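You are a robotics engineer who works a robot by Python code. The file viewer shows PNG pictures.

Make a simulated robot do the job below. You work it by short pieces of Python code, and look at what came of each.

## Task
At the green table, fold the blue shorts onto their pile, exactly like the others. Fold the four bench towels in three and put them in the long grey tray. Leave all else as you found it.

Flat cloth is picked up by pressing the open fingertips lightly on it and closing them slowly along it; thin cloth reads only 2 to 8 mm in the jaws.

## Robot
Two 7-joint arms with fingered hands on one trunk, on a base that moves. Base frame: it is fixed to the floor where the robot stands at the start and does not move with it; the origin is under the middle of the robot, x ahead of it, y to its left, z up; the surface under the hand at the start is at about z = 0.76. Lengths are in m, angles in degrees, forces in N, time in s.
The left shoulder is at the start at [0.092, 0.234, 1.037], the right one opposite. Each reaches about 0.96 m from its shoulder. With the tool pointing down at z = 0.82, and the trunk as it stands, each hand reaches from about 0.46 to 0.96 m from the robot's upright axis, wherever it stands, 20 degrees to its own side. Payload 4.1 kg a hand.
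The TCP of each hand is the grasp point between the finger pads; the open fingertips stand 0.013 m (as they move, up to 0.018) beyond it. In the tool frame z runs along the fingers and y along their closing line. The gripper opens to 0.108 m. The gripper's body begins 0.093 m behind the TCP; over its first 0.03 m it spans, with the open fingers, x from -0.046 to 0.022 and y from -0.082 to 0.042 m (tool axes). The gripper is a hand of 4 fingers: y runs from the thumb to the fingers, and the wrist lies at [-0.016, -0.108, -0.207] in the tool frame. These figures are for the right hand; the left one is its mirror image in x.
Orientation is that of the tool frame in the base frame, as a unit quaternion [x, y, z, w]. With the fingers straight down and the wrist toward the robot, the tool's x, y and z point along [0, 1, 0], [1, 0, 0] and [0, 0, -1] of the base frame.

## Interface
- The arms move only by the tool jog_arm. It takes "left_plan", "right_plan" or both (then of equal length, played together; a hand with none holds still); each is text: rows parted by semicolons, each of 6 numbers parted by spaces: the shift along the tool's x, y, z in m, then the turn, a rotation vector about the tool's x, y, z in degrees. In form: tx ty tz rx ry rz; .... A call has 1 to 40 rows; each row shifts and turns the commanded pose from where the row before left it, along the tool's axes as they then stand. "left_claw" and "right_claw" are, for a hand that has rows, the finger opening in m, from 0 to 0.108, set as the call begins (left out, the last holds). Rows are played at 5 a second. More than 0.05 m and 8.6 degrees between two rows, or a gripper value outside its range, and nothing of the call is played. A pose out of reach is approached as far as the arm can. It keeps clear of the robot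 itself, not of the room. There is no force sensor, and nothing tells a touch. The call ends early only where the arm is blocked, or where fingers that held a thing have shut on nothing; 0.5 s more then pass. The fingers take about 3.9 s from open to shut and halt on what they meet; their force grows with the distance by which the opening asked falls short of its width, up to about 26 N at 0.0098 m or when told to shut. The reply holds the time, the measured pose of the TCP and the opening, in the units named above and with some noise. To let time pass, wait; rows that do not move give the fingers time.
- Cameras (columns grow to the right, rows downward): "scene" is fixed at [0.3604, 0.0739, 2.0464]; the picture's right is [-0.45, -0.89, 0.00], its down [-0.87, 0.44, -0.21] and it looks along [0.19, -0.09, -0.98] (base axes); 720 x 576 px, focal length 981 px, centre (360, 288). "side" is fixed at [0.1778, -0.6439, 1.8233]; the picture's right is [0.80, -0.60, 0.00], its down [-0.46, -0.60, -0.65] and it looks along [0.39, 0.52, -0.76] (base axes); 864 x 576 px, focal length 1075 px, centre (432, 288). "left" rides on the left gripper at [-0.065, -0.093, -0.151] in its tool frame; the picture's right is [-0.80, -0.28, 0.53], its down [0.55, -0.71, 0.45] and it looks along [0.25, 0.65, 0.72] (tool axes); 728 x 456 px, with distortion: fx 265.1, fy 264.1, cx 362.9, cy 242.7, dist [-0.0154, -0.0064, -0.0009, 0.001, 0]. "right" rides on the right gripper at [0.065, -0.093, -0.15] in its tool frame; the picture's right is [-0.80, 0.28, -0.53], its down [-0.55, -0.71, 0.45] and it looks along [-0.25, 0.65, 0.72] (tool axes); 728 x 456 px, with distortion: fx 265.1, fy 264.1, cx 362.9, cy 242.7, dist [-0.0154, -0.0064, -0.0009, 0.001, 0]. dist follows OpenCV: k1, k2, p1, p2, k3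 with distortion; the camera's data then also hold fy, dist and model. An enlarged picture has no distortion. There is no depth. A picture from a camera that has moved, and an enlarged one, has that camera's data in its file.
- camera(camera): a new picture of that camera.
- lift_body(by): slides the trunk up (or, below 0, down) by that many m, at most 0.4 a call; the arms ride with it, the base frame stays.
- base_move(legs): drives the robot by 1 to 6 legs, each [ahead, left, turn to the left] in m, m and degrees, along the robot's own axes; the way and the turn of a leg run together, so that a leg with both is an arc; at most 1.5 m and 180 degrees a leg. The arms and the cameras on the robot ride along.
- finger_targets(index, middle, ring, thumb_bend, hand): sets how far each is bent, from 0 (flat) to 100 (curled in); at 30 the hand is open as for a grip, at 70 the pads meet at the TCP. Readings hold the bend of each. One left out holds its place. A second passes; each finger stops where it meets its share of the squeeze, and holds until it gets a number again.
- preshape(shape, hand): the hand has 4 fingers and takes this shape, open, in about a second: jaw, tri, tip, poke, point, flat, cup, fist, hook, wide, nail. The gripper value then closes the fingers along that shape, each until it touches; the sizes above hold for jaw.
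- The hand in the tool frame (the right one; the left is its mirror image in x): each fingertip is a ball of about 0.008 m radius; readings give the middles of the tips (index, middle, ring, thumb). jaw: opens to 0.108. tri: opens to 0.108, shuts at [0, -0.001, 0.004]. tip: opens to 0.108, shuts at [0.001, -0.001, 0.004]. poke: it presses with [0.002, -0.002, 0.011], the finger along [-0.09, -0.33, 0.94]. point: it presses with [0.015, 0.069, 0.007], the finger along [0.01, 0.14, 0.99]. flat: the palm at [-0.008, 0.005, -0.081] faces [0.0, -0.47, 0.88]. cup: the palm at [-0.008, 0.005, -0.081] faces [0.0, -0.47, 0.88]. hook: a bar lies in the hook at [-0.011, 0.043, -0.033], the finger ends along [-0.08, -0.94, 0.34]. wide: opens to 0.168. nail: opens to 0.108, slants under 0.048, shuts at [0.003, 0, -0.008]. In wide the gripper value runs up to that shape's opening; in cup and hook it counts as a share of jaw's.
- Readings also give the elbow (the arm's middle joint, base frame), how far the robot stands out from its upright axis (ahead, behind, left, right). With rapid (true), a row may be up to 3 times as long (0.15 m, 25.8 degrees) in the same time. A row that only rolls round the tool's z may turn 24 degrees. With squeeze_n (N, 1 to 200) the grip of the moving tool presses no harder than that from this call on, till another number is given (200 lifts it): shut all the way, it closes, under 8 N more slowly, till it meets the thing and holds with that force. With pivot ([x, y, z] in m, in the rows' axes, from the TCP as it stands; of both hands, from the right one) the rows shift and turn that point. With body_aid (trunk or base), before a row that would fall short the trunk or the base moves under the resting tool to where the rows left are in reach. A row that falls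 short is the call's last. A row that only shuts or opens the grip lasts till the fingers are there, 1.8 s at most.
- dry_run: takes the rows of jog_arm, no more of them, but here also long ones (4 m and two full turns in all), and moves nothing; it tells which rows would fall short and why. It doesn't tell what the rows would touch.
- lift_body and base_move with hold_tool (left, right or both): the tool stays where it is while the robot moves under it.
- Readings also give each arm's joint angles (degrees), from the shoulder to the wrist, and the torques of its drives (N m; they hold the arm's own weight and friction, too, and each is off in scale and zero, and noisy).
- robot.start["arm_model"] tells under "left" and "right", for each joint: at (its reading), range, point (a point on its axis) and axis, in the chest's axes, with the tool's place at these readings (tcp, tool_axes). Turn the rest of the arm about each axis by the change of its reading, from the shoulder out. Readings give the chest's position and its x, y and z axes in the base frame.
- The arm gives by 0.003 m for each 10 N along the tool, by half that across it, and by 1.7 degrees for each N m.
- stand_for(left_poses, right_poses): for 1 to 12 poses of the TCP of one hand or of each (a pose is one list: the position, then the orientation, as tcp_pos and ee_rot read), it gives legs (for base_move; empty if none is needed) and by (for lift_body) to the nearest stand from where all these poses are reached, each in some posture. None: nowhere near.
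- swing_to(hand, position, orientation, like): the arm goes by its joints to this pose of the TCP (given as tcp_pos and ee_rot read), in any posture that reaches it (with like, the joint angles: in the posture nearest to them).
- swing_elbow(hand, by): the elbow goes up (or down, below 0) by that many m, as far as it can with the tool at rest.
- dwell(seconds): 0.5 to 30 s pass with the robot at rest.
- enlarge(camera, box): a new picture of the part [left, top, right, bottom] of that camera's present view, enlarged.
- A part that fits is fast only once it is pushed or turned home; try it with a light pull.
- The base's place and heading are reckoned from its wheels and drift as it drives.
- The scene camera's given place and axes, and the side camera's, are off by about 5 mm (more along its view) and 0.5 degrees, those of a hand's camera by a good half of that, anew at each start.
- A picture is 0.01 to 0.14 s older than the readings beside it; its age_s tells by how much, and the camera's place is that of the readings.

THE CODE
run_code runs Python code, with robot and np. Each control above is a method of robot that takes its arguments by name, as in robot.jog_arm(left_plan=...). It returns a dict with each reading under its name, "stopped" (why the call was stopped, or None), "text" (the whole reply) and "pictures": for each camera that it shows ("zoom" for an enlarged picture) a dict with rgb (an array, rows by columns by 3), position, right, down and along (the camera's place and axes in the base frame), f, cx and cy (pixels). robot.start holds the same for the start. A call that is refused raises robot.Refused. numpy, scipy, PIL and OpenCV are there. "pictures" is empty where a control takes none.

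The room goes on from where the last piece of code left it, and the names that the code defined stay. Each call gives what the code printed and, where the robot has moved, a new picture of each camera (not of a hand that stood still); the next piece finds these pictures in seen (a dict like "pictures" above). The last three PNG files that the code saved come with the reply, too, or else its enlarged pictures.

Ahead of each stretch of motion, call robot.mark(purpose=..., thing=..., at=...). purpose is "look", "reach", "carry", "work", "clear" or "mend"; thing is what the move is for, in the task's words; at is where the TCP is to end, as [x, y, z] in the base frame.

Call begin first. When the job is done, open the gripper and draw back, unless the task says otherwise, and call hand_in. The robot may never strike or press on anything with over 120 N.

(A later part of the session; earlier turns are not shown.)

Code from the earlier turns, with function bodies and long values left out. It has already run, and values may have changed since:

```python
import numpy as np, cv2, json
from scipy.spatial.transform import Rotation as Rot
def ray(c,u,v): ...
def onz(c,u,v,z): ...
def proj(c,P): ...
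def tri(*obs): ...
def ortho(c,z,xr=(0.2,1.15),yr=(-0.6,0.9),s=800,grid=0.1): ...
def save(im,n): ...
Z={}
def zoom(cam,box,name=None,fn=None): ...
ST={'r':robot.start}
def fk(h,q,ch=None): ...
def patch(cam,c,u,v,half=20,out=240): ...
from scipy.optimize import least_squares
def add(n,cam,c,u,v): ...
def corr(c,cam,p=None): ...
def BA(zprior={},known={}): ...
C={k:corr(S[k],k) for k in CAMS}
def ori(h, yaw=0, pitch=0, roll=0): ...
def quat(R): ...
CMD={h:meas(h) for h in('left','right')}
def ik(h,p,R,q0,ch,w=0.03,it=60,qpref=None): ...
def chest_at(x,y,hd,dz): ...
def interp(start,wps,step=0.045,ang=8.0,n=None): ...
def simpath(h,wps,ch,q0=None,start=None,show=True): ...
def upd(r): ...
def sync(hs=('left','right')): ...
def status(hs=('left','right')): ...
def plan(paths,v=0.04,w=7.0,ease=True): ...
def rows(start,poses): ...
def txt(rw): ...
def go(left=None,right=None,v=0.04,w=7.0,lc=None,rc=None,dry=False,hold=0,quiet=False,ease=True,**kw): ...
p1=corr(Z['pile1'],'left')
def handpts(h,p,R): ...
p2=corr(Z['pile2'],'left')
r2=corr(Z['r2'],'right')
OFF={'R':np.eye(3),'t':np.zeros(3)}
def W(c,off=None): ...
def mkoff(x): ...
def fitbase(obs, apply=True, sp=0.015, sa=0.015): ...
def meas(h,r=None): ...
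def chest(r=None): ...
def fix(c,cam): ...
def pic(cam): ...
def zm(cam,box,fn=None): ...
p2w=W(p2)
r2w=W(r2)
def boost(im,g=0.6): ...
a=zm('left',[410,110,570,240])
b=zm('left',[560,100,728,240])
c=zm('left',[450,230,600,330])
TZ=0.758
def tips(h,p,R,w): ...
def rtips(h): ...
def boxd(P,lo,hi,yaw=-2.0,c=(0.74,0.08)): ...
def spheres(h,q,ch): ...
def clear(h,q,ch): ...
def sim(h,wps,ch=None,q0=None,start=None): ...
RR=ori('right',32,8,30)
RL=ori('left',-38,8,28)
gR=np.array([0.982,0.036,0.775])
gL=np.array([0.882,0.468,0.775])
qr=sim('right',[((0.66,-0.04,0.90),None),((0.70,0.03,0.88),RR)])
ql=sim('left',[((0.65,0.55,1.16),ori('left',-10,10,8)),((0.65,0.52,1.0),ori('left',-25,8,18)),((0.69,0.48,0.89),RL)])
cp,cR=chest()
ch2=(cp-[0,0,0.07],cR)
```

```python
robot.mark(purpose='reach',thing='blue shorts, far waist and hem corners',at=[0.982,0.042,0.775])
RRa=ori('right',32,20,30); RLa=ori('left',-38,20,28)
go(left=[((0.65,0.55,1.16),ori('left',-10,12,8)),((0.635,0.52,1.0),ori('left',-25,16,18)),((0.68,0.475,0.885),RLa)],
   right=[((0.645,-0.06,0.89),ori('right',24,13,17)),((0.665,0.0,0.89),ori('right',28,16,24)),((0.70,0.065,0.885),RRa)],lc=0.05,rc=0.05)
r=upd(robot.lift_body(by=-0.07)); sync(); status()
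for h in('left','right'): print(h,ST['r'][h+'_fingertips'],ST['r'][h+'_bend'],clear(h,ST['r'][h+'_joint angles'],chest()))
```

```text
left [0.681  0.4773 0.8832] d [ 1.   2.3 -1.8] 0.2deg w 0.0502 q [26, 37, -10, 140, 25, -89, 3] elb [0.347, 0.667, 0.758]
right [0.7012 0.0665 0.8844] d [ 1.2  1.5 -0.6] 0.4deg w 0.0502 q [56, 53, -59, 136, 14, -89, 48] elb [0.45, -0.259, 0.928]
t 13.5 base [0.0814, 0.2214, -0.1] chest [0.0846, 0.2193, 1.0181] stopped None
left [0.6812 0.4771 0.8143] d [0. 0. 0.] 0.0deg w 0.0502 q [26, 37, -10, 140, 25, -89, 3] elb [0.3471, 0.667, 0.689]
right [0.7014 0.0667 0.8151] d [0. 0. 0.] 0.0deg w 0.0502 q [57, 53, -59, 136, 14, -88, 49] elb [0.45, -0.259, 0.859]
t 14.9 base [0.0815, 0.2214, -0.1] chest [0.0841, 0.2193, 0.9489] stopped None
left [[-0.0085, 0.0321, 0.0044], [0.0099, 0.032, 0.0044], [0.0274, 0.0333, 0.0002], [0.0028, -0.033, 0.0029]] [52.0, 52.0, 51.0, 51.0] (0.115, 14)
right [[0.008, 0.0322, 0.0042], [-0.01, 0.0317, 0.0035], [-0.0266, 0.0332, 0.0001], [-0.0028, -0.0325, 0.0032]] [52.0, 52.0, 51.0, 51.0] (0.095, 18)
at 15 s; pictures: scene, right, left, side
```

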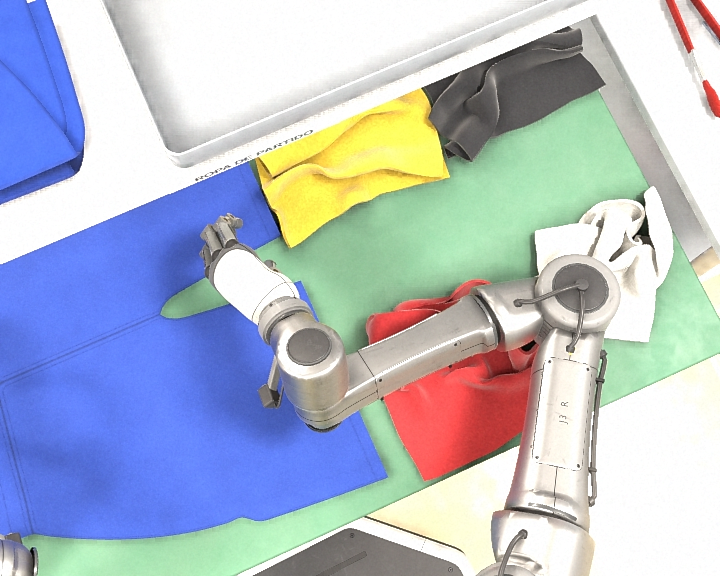

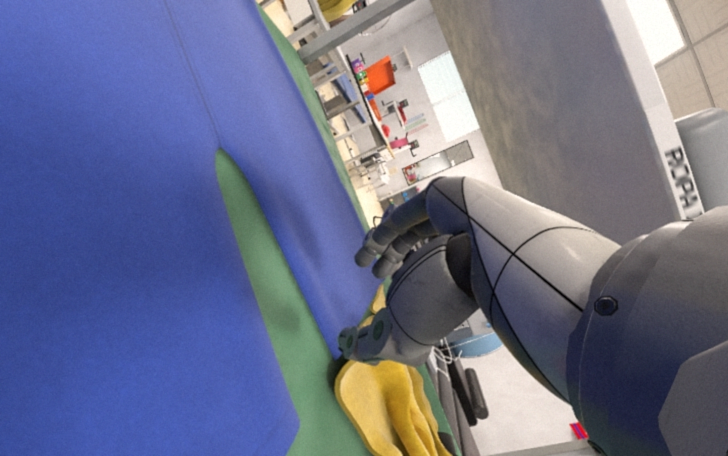

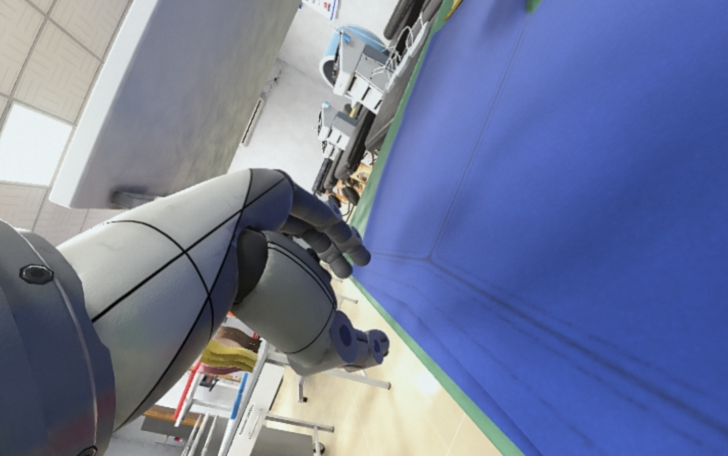

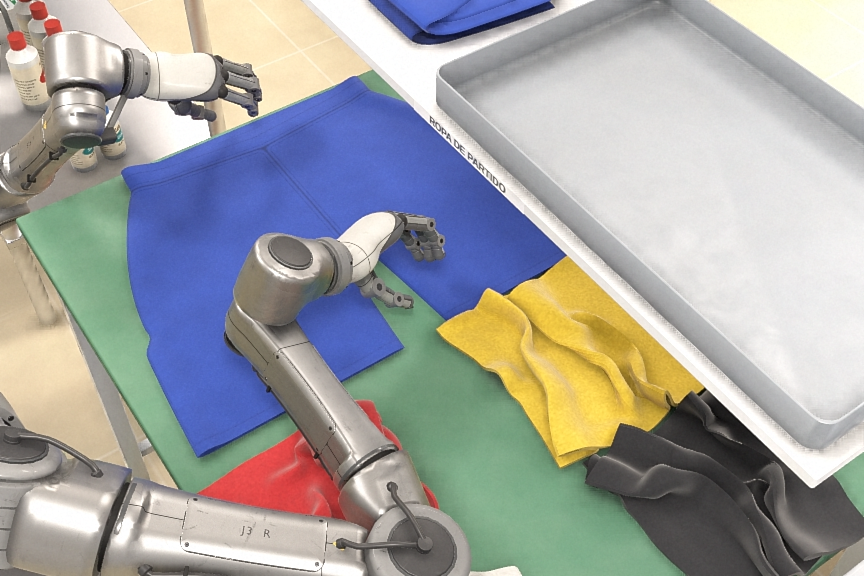

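```python
r=upd(robot.swing_elbow(hand='left',by=0.30)); r=upd(robot.swing_elbow(hand='right',by=0.11)); status()
lk=pic('left'); rk=pic('right')
zl=zm('left',[30,130,230,260],'a.png'); zr=zm('right',[250,0,480,140],'b.png')
```

```text
left [0.6811 0.4774 0.8132] d [-0.1  0.3 -1.1] 0.2deg w 0.0502 q [59, 86, -71, 140, 14, -53, 58] elb [0.319, 0.808, 0.987]
right [0.7014 0.0672 0.815 ] d [ 0.   0.5 -0.1] 0.5deg w 0.0502 q [74, 62, -82, 137, 15, -80, 66] elb [0.454, -0.275, 0.966]
t 18.2 base [0.0814, 0.2215, -0.1] chest [0.0843, 0.2196, 0.9484] stopped None
at 18 s; pictures: scene, side, a.png, b.png
```

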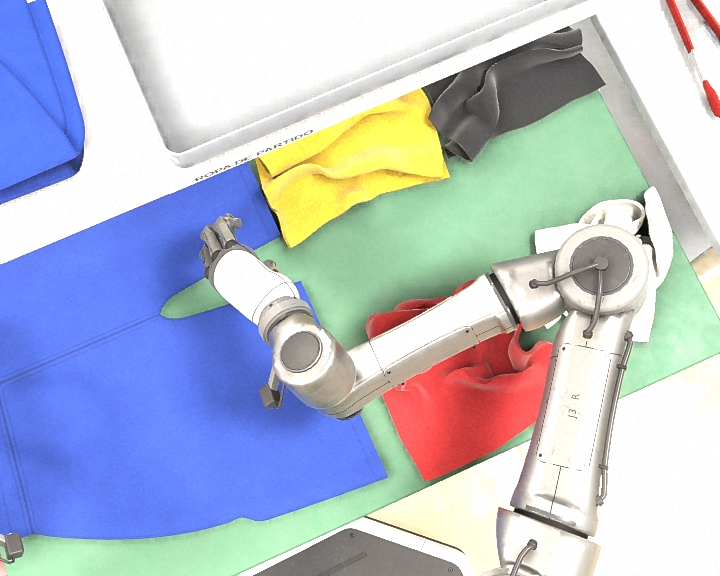

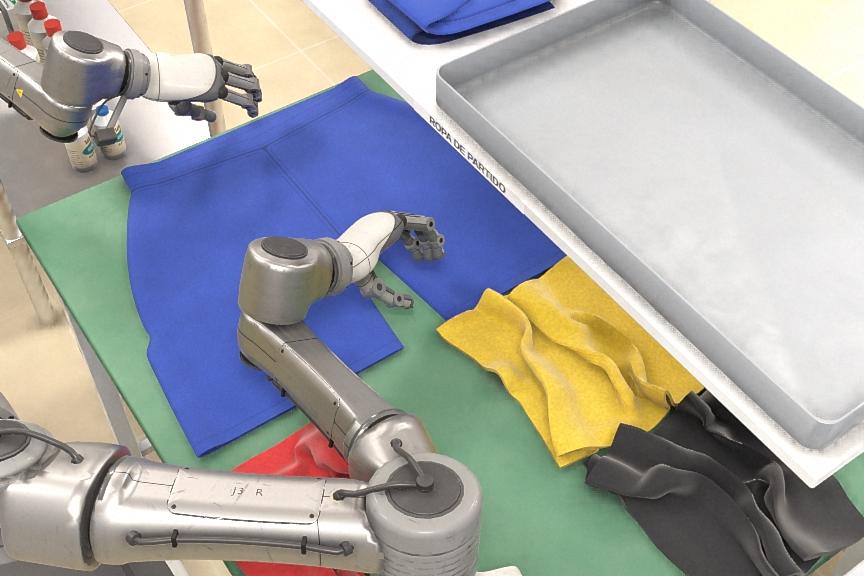

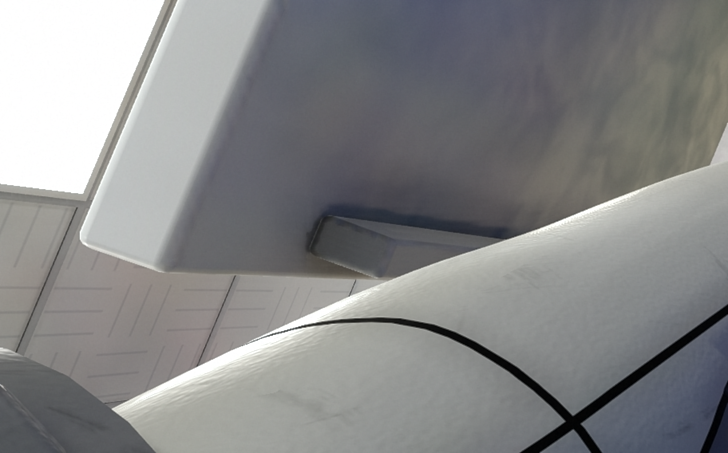

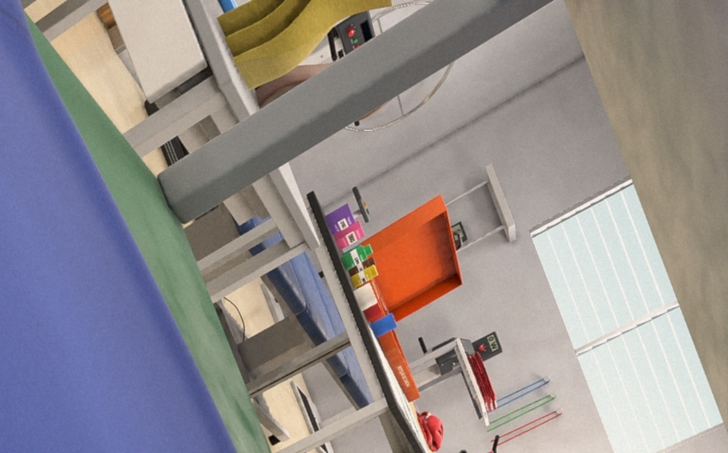

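```python
print('corner top',tri((zl,83,243),(p2w,257,428)))
def onx(c,u,v,x):
    o,d=ray(c,u,v); return o+d*(x-o[0])/d[0]
print('corner bottom',onx(zl,163,271,0.759)); a=onz(zl,325,213,1.03); print('arm top',a,'arm bottom',onx(zl,392,240,a[0]),onx(zl,378,277,a[0]))
print('post',onz(zr,160,177,TZ),onz(zr,185,222,TZ))
go(left=[((0.78,0.47,0.805),ori('left',-38,18,28))],right=[((0.84,0.07,0.805),ori('right',32,18,30))])
for h in('left','right'): print(h,clear(h,ST['r'][h+'_joint angles'],chest()))
```

```text
corner top (array([0.7591, 0.5008, 1.0481]), [0.0008, 0.0008])
corner bottom [0.759      0.50170171 1.03331228]
arm top [0.79493063 0.48034632 1.03      ] arm bottom [0.79493063 0.48083119 1.01386921] [0.79493063 0.49154859 1.01327796]
post [1.09388083 0.49857279 0.758     ] [1.11595069 0.47842257 0.758     ]
left [0.7804 0.4702 0.8038] d [ 0.4  0.2 -1.2] 0.3deg w 0.0502 q [66, 75, -73, 122, 23, -49, 49] elb [0.385, 0.774, 0.969]
right [0.8397 0.0706 0.8047] d [-0.3  0.6 -0.3] 0.3deg w 0.0502 q [78, 54, -82, 110, 22, -63, 57] elb [0.489, -0.232, 0.966]
t 19.6 base [0.0814, 0.2214, -0.1] chest [0.085, 0.2197, 0.9481] stopped None
left (0.068, 18)
right (0.049, 0)
at 20 s; pictures: scene, right, left, side
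```

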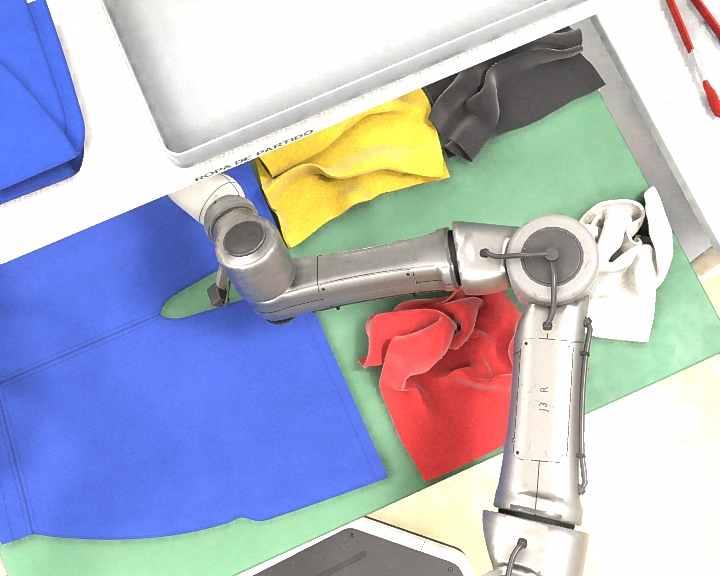

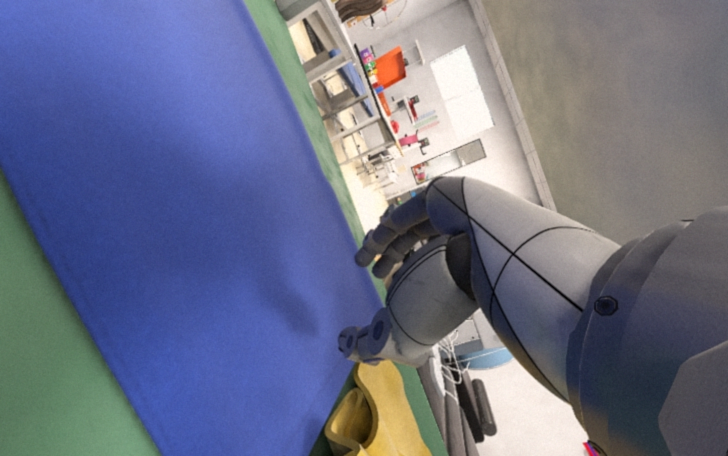

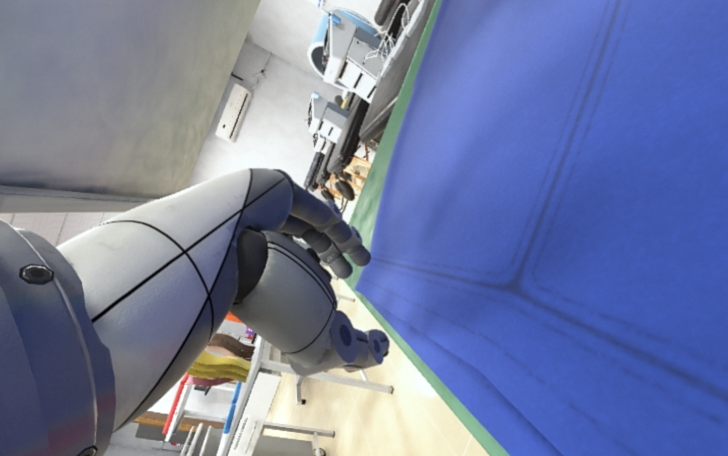

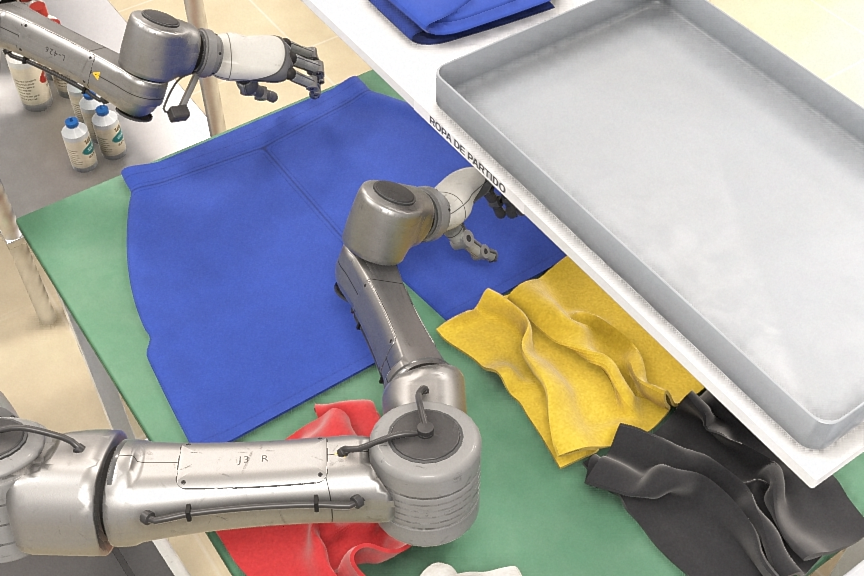

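```python
def tips(h,p,R,w):
    s=1 if h=='right' else -1; a=w/2+0.008; f=w/0.108
    L=np.array([[0.009,a,0.004],[-0.01,a,0.004],[-0.028,a,0],[0.001-0.008*f,-a,0.003-0.001*f]])*[s,1,1]
    return np.array(p)+L@R.T
RR=ori('right',32,7,30); RL=ori('left',-38,7,28)
gR=np.array([0.980,0.043,0.786]); gL=np.array([0.880,0.466,0.786])
go(left=[((0.85,0.467,0.796),ori('left',-38,13,28)),(gL,RL)],right=[((0.945,0.06,0.796),ori('right',32,14,30)),(gR,RR)],v=0.03)
for h in('left','right'): print(h,clear(h,ST['r'][h+'_joint angles'],chest()),rtips(h).round(4).tolist(),ST['r'][h+'_joint torques'])
zl=zm('left',[280,200,480,400],'a.png'); zr=zm('right',[250,200,450,400],'b.png')
```

```text
left [0.8803 0.4659 0.7857] d [ 0.3 -0.1 -0.3] 0.3deg w 0.0502 q [77, 62, -80, 100, 44, -48, 31] elb [0.461, 0.707, 0.984]
right [0.9796 0.0439 0.7851] d [-0.4  0.9 -0.9] 0.3deg w 0.0502 q [86, 40, -87, 71, 47, -47, 31] elb [0.536, -0.137, 0.982]
t 21.8 base [0.0814, 0.2215, -0.1] chest [0.0859, 0.2196, 0.9528] stopped None
left (0.006, 0) [[0.9028, 0.4415, 0.7817], [0.9119, 0.4549, 0.7903], [0.9201, 0.4656, 0.8024], [0.857, 0.4891, 0.7805]] [26.7, 8.48, 10.65, -0.71, -1.34, 0.41, 0.11]
right (0.004, 0) [[1.0048, 0.0655, 0.7814], [1.0115, 0.0518, 0.7909], [1.0184, 0.0412, 0.8023], [0.9546, 0.0234, 0.7798]] [19.61, 6.88, 6.61, -1.95, -1.5, 0.74, 0.13]
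at 22 s; pictures: scene, right, left, side, a.png, b.png
```

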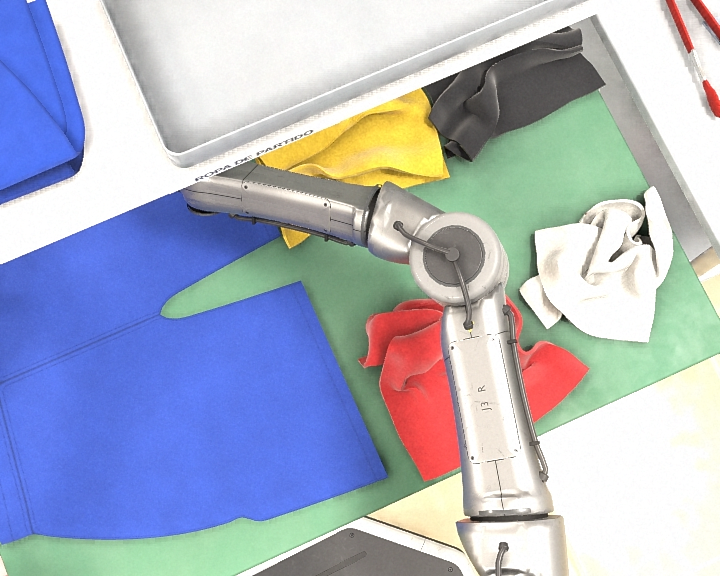

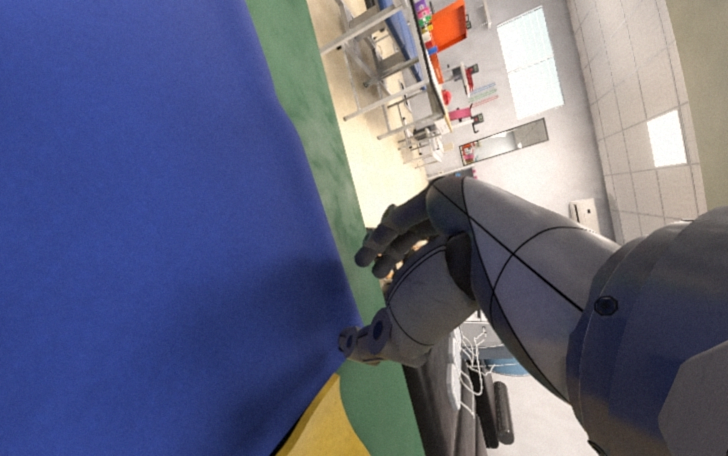

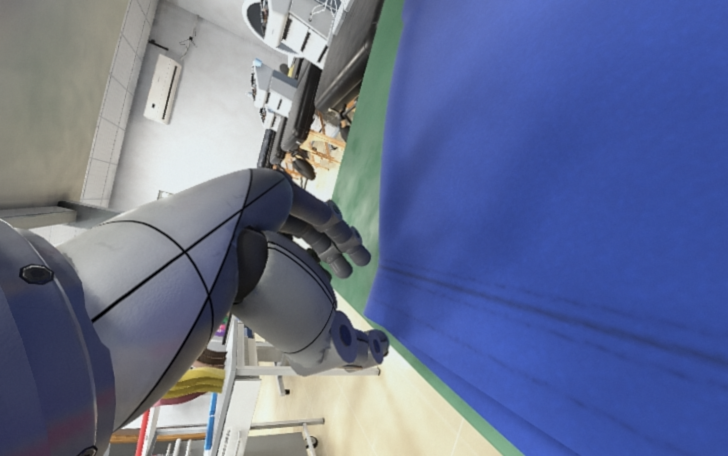

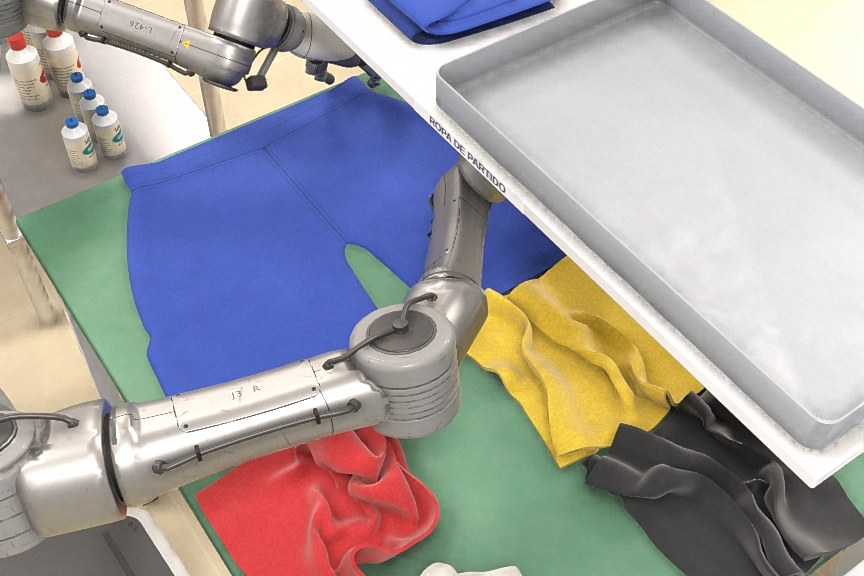

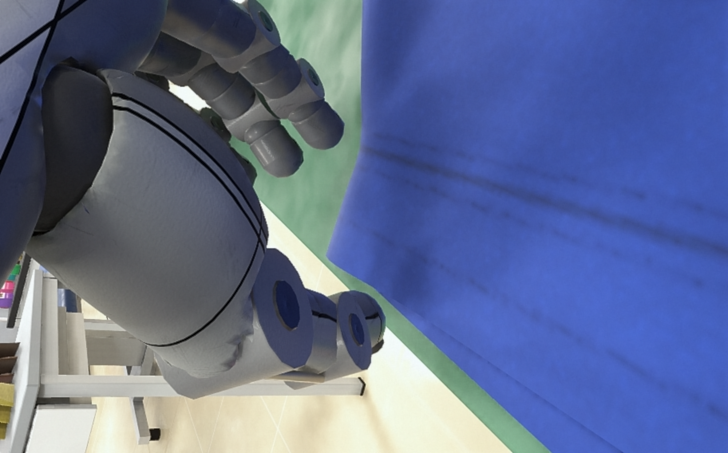

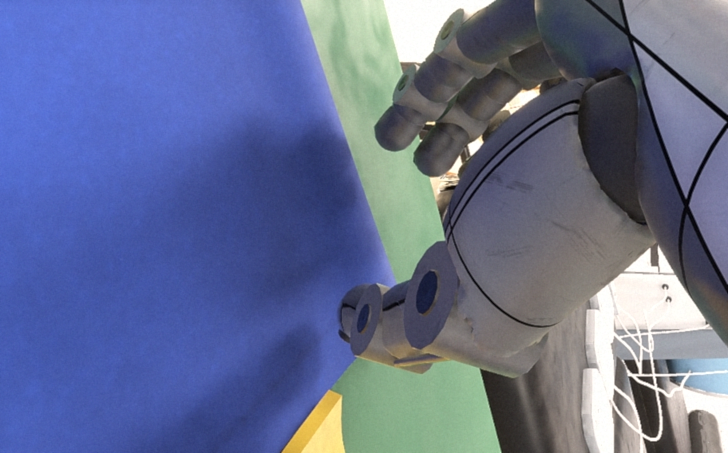

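```python
print('waist corner',tri((zl,328,258),(C['side'],356.5,76)), onz(zl,328,258,0.76).round(4),'band end',onz(zl,362,148,0.76).round(4))
print('yellow corner',tri((zr,341,394),(r2w,579,296),(corr(Z['l0'],'left'),280,118)))
print('edge',onz(zr,330,110,0.761).round(4),onz(zr,390,270,0.761).round(4),'hem',onz(zr,345,372,0.761).round(4))
print('table left edge',onz(zl,280,225,TZ).round(4),onz(zl,510,450,TZ).round(4), 'waist edge',onz(zl,420,330,0.761).round(4),onz(zl,545,450,0.761).round(4))
def mark(c,P,col=(255,0,0),im=None):
    im=c['rgb'].copy() if im is None else im
    for a in np.atleast_2d(proj(c,np.array(P))): cv2.circle(im,tuple(a.round().astype(int)),3,col,-1)
    return im
ims=[]
for h,z in(('left',zl),('right',zr)):
    T=rtips(h); im=mark(z,T); T[:,2]=0.761; ims.append(mark(z,T[[0,3]],(255,255,0),im)[:,130:600])
save(np.hstack(ims),'a.png')
```

```text
waist corner (array([0.9041, 0.4856, 0.7674]), [0.0005, 0.0005]) [0.9162 0.4891 0.76  ] band end [0.9117 0.4452 0.76  ]
yellow corner (array([0.9424, 0.0064, 0.7722]), [0.0014, 0.0014, 0.0022])
edge [1.0011 0.0786 0.761 ] [1.0108 0.0103 0.761 ] hem [ 0.9643 -0.0016  0.761 ]
table left edge [0.9702 0.493  0.758 ] [0.8169 0.498  0.758 ] waist edge [0.8538 0.4874 0.761 ] [0.8058 0.4905 0.761 ]
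at 22 s; pictures: a.png
```

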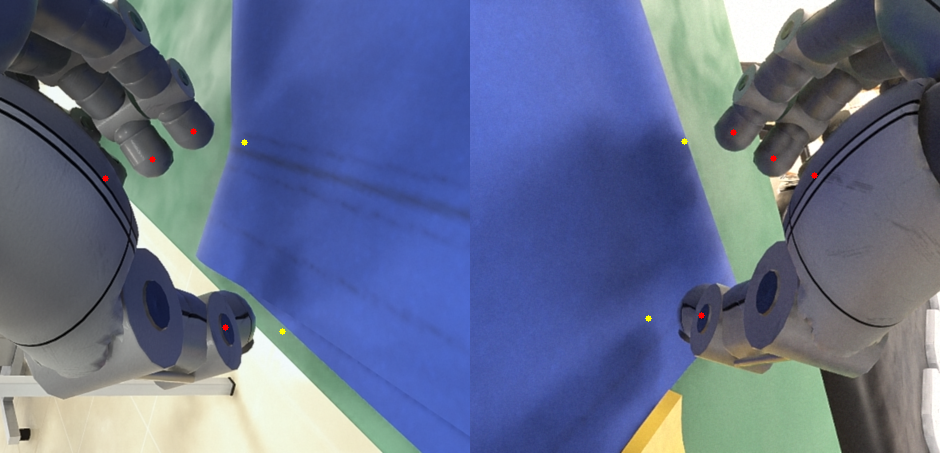

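```python
def force(h,r0,r=None):
    r=r or ST['r']; t,TR,pts,ax=fk(h,r[h+'_joint angles'],chest(r))
    J=np.cross(ax,t-pts); d=np.array(r[h+'_joint torques'])-np.array(r0[h+'_joint torques'])
    wt=np.array([1,1,1,1,2,2,2.])
    return -np.linalg.lstsq(J*wt[:,None],d*wt,rcond=None)[0]
gR=np.array([0.978,0.040,0.777]); gL=np.array([0.880,0.457,0.777])
r0=go(left=[(gL,RL)],right=[(gR,RR)],v=0.008)
for h in('left','right'): print(ST['r'][h+'_joint torques'],rtips(h)[[0,3],2].round(4))
for z in(0.774,0.7715):
    gR[2]=gL[2]=z; go(left=[(gL,RL)],right=[(gR,RR)],quiet=True)
    for h in('left','right'): print(z,h,((meas(h)[0]-CMD[h][0])*1000).round(1),force(h,r0).round(1),ST['r'][h+'_joint torques'],rtips(h)[[0,3],2].round(4),ST['r'][h+'_bend'])
zl=zm('left',[280,200,480,400]); zr=zm('right',[250,200,450,400]); save(boost(np.hstack([zl['rgb'][:,130:600],zr['rgb'][:,130:600]])),'a.png')
```

```text
left [0.8807 0.4572 0.7768] d [ 0.7  0.2 -0.2] 0.3deg w 0.0502 q [76, 61, -80, 99, 42, -48, 32] elb [0.465, 0.702, 0.978]
right [0.9782 0.041  0.7771] d [0.2 1.  0.1] 0.3deg w 0.0502 q [85, 40, -87, 72, 46, -47, 32] elb [0.535, -0.14, 0.977]
t 22.7 base [0.0815, 0.2214, -0.1] chest [0.0859, 0.2197, 0.9528] stopped None
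[25.87, 9.35, 10.54, 0.21, -1.47, 0.51, 0.14] [0.7728 0.7716]
[19.33, 6.89, 6.87, -1.53, -1.42, 0.45, 0.12] [0.7733 0.7719]
0.774 left [-0.1  0.1  1.5] [-2.6  1.3  3.9] [24.5, 7.48, 9.05, -0.12, -0.77, 0.52, 0.2] [0.7714 0.7704] [52.0, 52.0, 51.0, 51.0]
0.774 right [-0.2  0.8  1.7] [-0.5 -0.7  2.9] [17.89, 5.44, 5.47, -1.68, -0.51, 0.47, 0.22] [0.772  0.7714] [52.0, 52.0, 51.0, 51.0]
0.7715 left [-0.1  0.1  3.6] [-0.2  0.3  7. ] [21.15, 7.8, 7.34, 0.34, -0.16, 0.27, 0.29] [0.771 0.77 ] [52.0, 52.0, 51.0, 51.0]
0.7715 right [-0.1  1.   4.3] [0.6 0.5 5. ] [15.87, 5.55, 4.45, -2.11, -0.07, -0.12, 0.27] [0.772  0.7716] [52.0, 52.0, 51.0, 53.0]
at 24 s; pictures: scene, right, left, side, a.png
```

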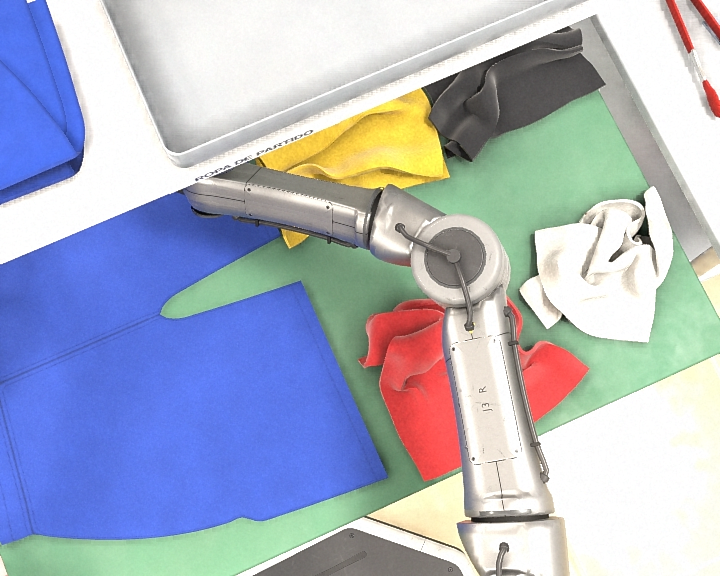

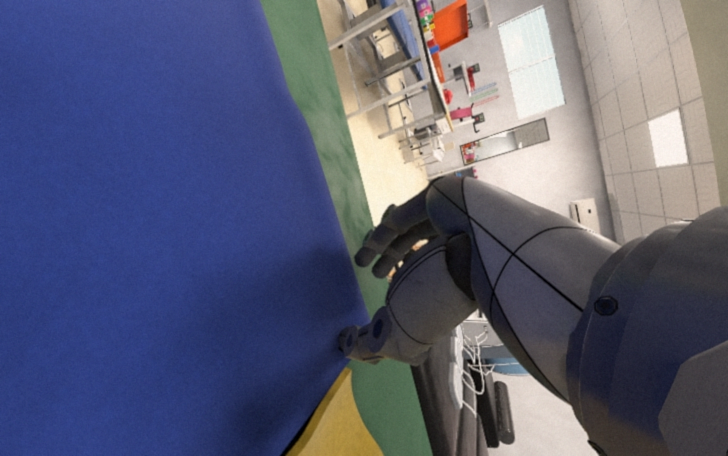

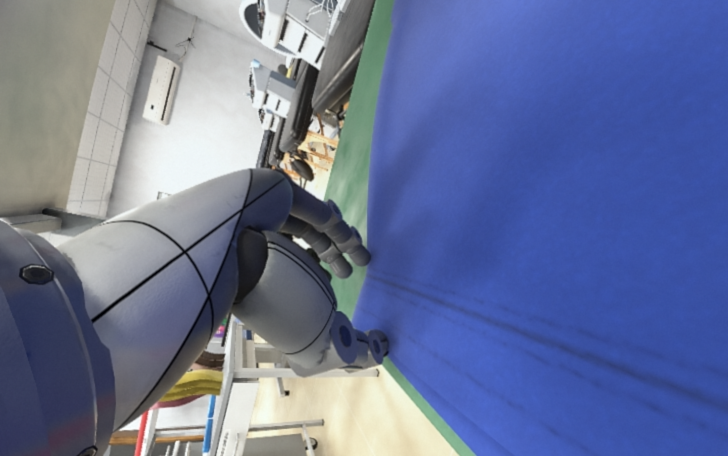

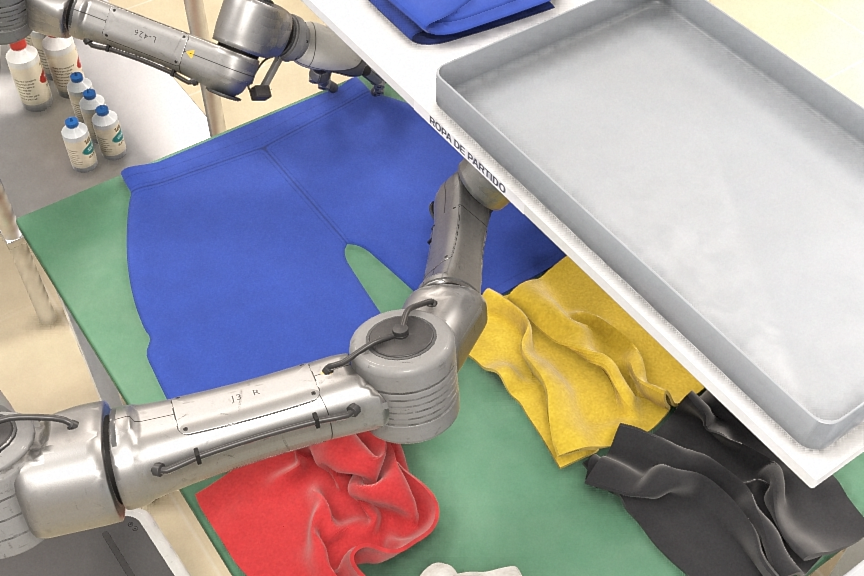

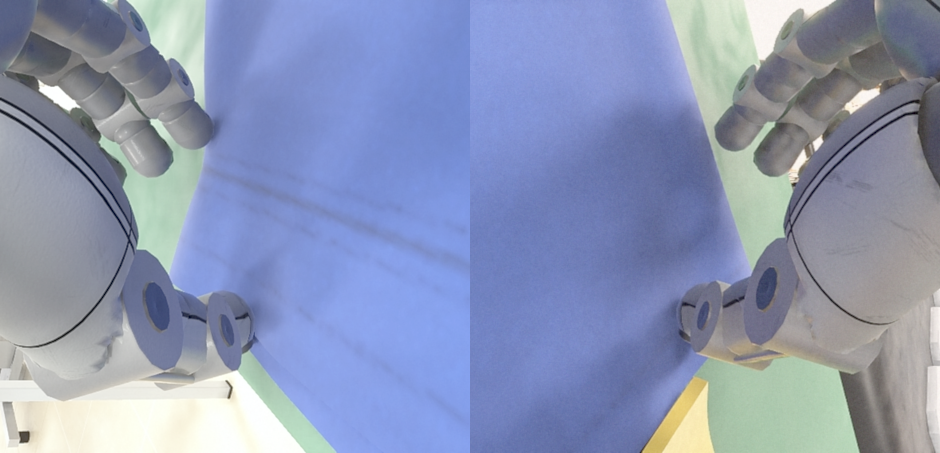

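```python
RR=ori('right',32,4,30); RL=ori('left',-38,5.5,28)
gR=np.array([0.975,0.039,0.7705]); gL=np.array([0.879,0.457,0.771])
go(left=[(gL,RL)],right=[(gR,RR)],quiet=True)
for h in('left','right'): print(h,((meas(h)[0]-CMD[h][0])*1000).round(1),force(h,r0).round(1),rtips(h)[[0,3],2].round(4),ST['r'][h+'_bend'])
zl=zm('left',[280,200,480,400]); zr=zm('right',[250,200,450,400]); A=np.hstack([zl['rgb'][:,130:600],zr['rgb'][:,130:600]])
def grip(lc=None,rc=None,n=1,**kw):
    a={}
    if lc is not None: a.update(left_plan='; '.join(['0 0 0 0 0 0']*n),left_claw=lc)
    if rc is not None: a.update(right_plan='; '.join(['0 0 0 0 0 0']*n),right_claw=rc)
    r=upd(robot.jog_arm(**a,**kw))
    for h in('left','right'):
        if h+'_plan' in a: print(h,'w',r[h+'_grip_width'],r[h+'_bend'],'d',((meas(h)[0]-CMD[h][0])*1000).round(1),rtips(h)[[0,3],2].round(4),r['stopped'],r['clock'])
    return r
def both(fn=None):
    zl=zm('left',[260,180,500,420]); zr=zm('right',[230,180,470,420]); A=boost(np.hstack([zl['rgb'][:,130:600],zr['rgb'][:,130:600]]),0.75)
    if fn: save(A,fn)
    return A
grip(0,0,n=9)
save(np.vstack([boost(A),both()]),'a.png')
```

```text
left [-0.   0.1  3.9] [1.5 1.2 8.2] [0.77   0.7699] [52.0, 52.0, 51.0, 53.0]
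right [0.4 1.3 3.7] [5.  0.3 4.8] [0.7701 0.7702] [51.0, 52.0, 51.0, 52.0]
left w 0.0 [70.0, 71.0, 72.0, 71.0] d [-0.7 -0.3  4.8] [0.7693 0.7724] None 29.8
right w 0.0 [67.0, 74.0, 72.0, 70.0] d [0.  0.7 8.3] [0.769  0.7765] None 29.8
at 30 s; pictures: scene, right, left, side, a.png
```

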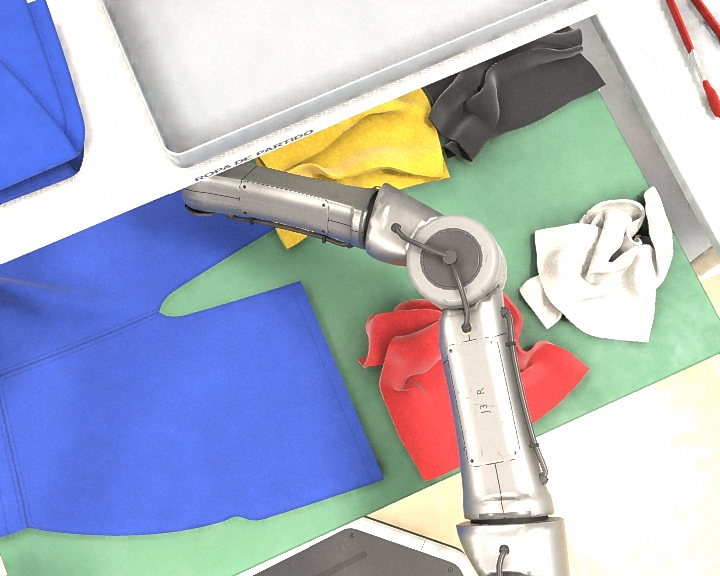

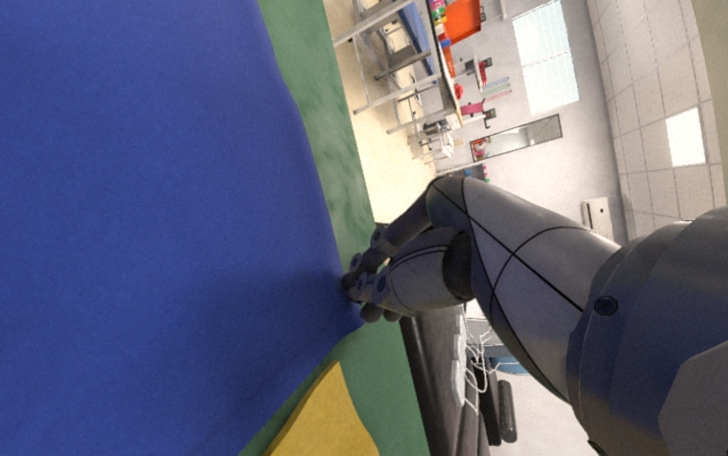

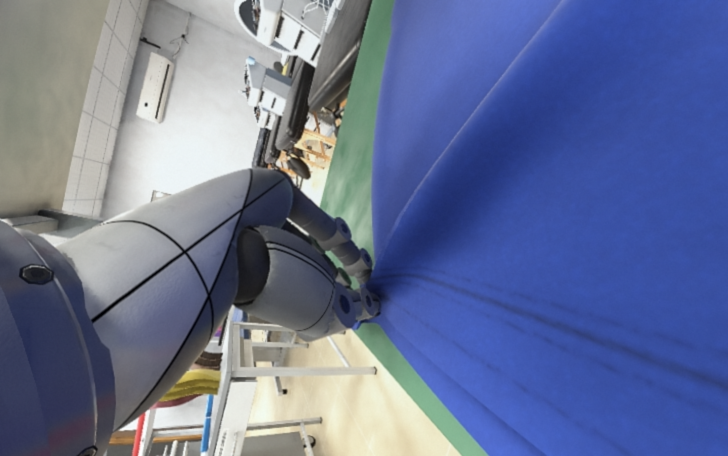

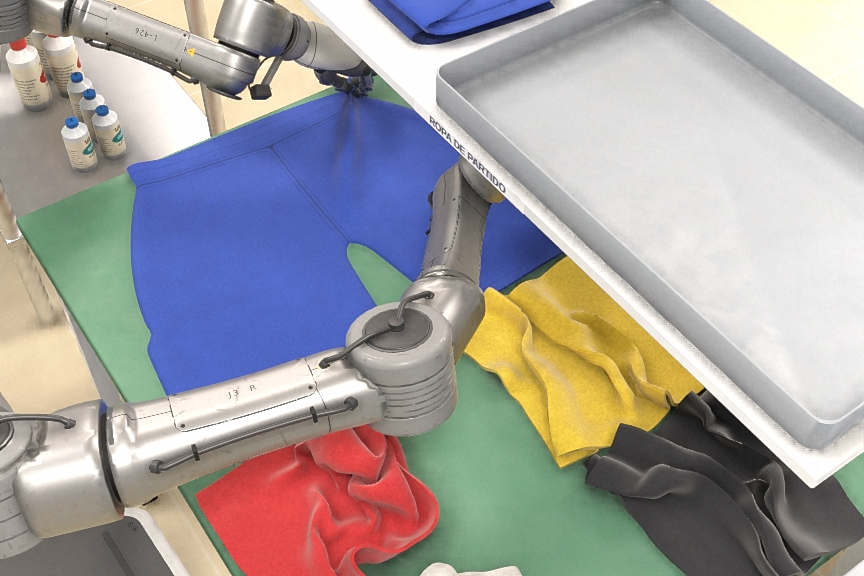

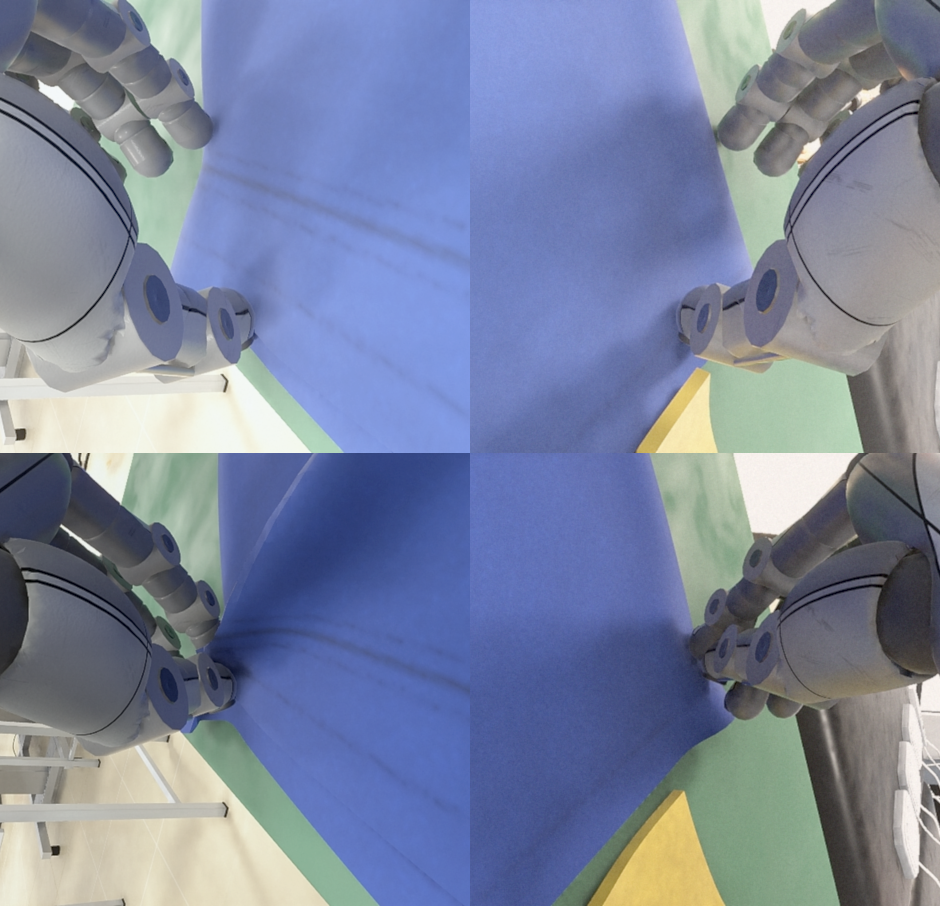

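```python
zl=zm('left',[310,240,440,340]); zr=zm('right',[290,245,420,345])
save(boost(zl['rgb'],0.55),'a.png');save(boost(zr['rgb'],0.5),'b.png')
print(ST['r']['left_fingertips'],ST['r']['right_fingertips'])
```

```text
[[-0.0074, 0.0078, 0.0044], [0.0118, 0.0037, 0.0044], [0.0269, 0.0009, -0.0003], [-0.0007, -0.0078, 0.0026]] [[0.0111, 0.0073, 0.0056], [-0.0104, -0.0088, 0.0004], [-0.0275, -0.0002, -0.0002], [0.0025, 0.0029, 0.0015]]
at 32 s; pictures: a.png, b.png
```

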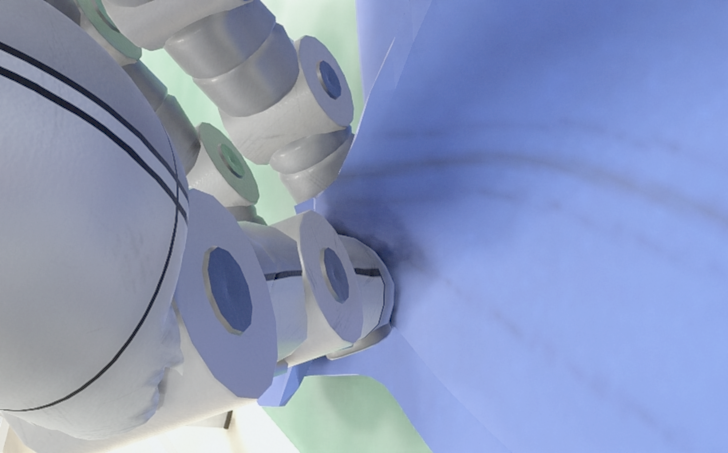

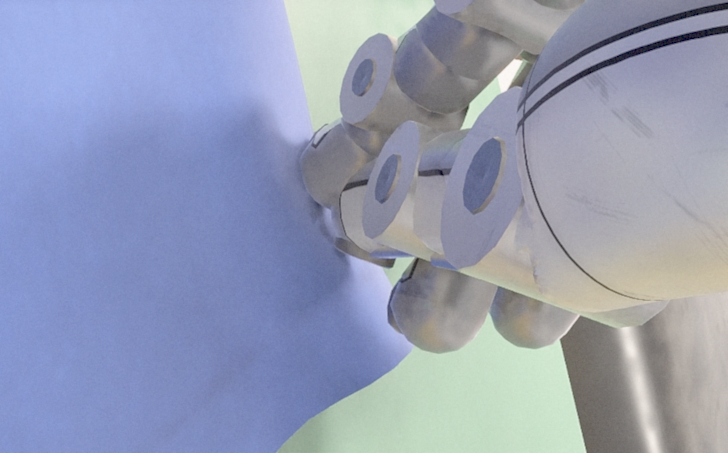

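```python
robot.mark(purpose='mend',thing='blue shorts, far hem corner',at=[0.965,0.055,0.772])
RR=ori('right',32,5.5,27)
go(right=[((0.975,0.039,0.784),ori('right',32,6,30))],quiet=True)
go(right=[((0.966,0.052,0.783),RR)],rc=0.062,hold=8)
print(clear('right',ST['r']['right_joint angles'],chest()))
zr=zm('right',[200,170,460,430]); T=rtips('right'); print(T.round(4)); im=mark(zr,T); T[:,2]=0.762; save(boost(mark(zr,T[[0,3]],(255,255,0),im),0.7),'a.png')
```

```text
right [0.9658 0.0521 0.7826] d [-0.2  0.1 -0.4] 0.2deg w 0.0627 q [86, 40, -85, 73, 51, -49, 30] elb [0.535, -0.14, 0.9831]
t 35.0 base [0.0814, 0.2214, -0.1] chest [0.0847, 0.2194, 0.9528] stopped None
(-0.001, 0)
[[0.9967 0.0789 0.7782]
 [1.0038 0.064  0.7864]
 [1.0108 0.0512 0.7984]
 [0.936  0.0266 0.778 ]]
at 35 s; pictures: scene, right, side, a.png
```

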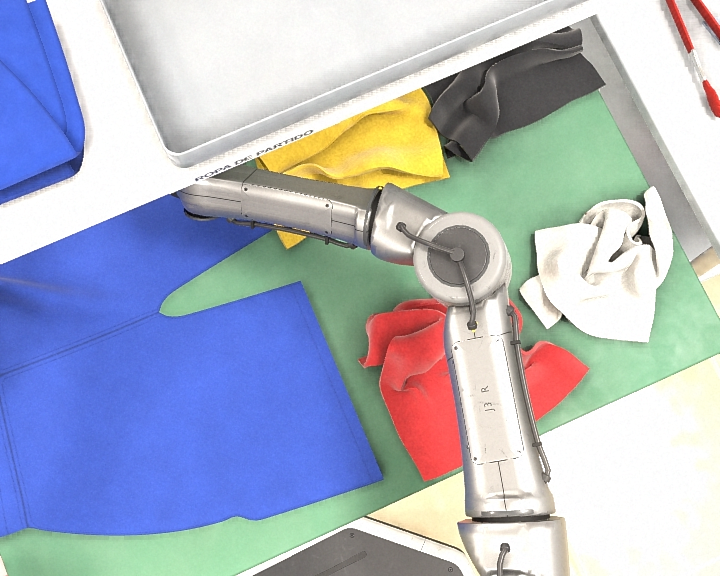

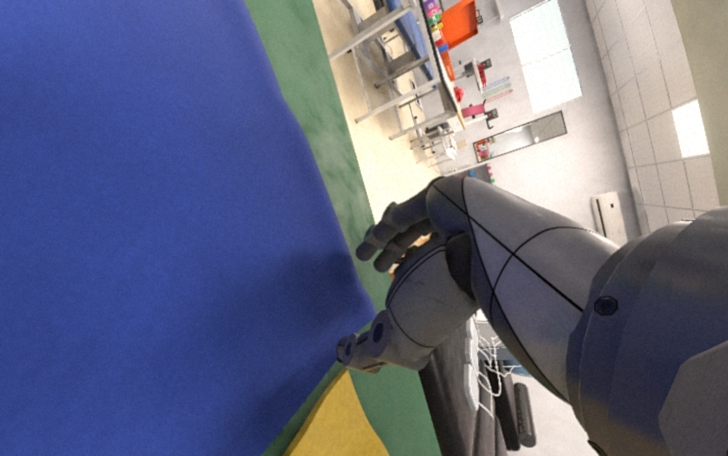

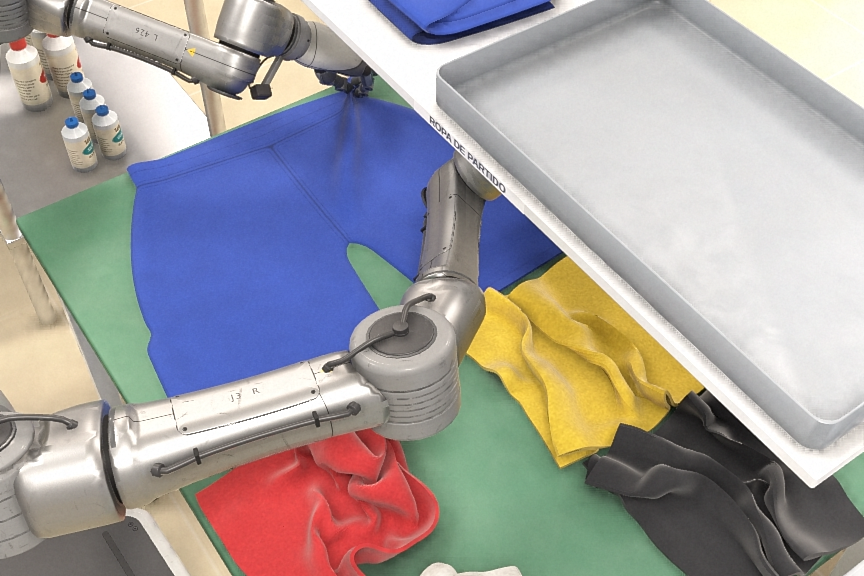

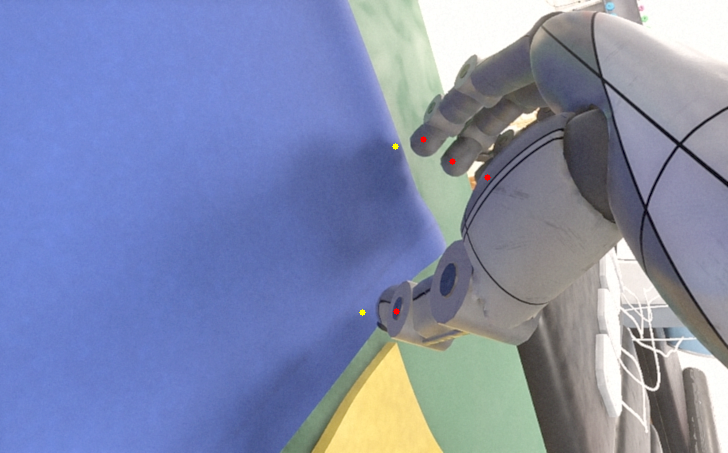

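```python
gR=np.array([0.953,0.055,0.771])
go(right=[(gR+[0,0,0.008],RR),(gR,RR)],v=0.008)
print(force('right',r0).round(1),rtips('right').round(4))
a=zm('right',[250,200,450,400])['rgb']
grip(rc=0,n=2)
b=zm('right',[250,200,450,400])['rgb']
save(boost(np.hstack([a[:,130:600],b[:,130:600]])),'a.png');print(ST['r']['right_fingertips'])
```

```text
right [0.9526 0.0553 0.7749] d [-0.4  0.3  3.9] 0.5deg w 0.0625 q [84, 42, -85, 77, 48, -50, 32] elb [0.532, -0.148, 0.979]
t 36.3 base [0.0815, 0.2214, -0.1] chest [0.0839, 0.2196, 0.9531] stopped None
[ 1.4 -1.1  5.6] [[0.9835 0.0822 0.7704]
 [0.9906 0.0673 0.7786]
 [0.9977 0.0545 0.7907]
 [0.9229 0.0298 0.7705]]
right w 0.0013 [69.0, 71.0, 71.0, 72.0] d [-0.7  1.3  3.7] [0.77   0.7722] None 40.0
[[0.0082, 0.0124, 0.0025], [-0.012, 0.0028, 0.005], [-0.0269, 0.0029, -0.0007], [0.0021, -0.0027, 0.0014]]
at 40 s; pictures: scene, right, side, a.png
```

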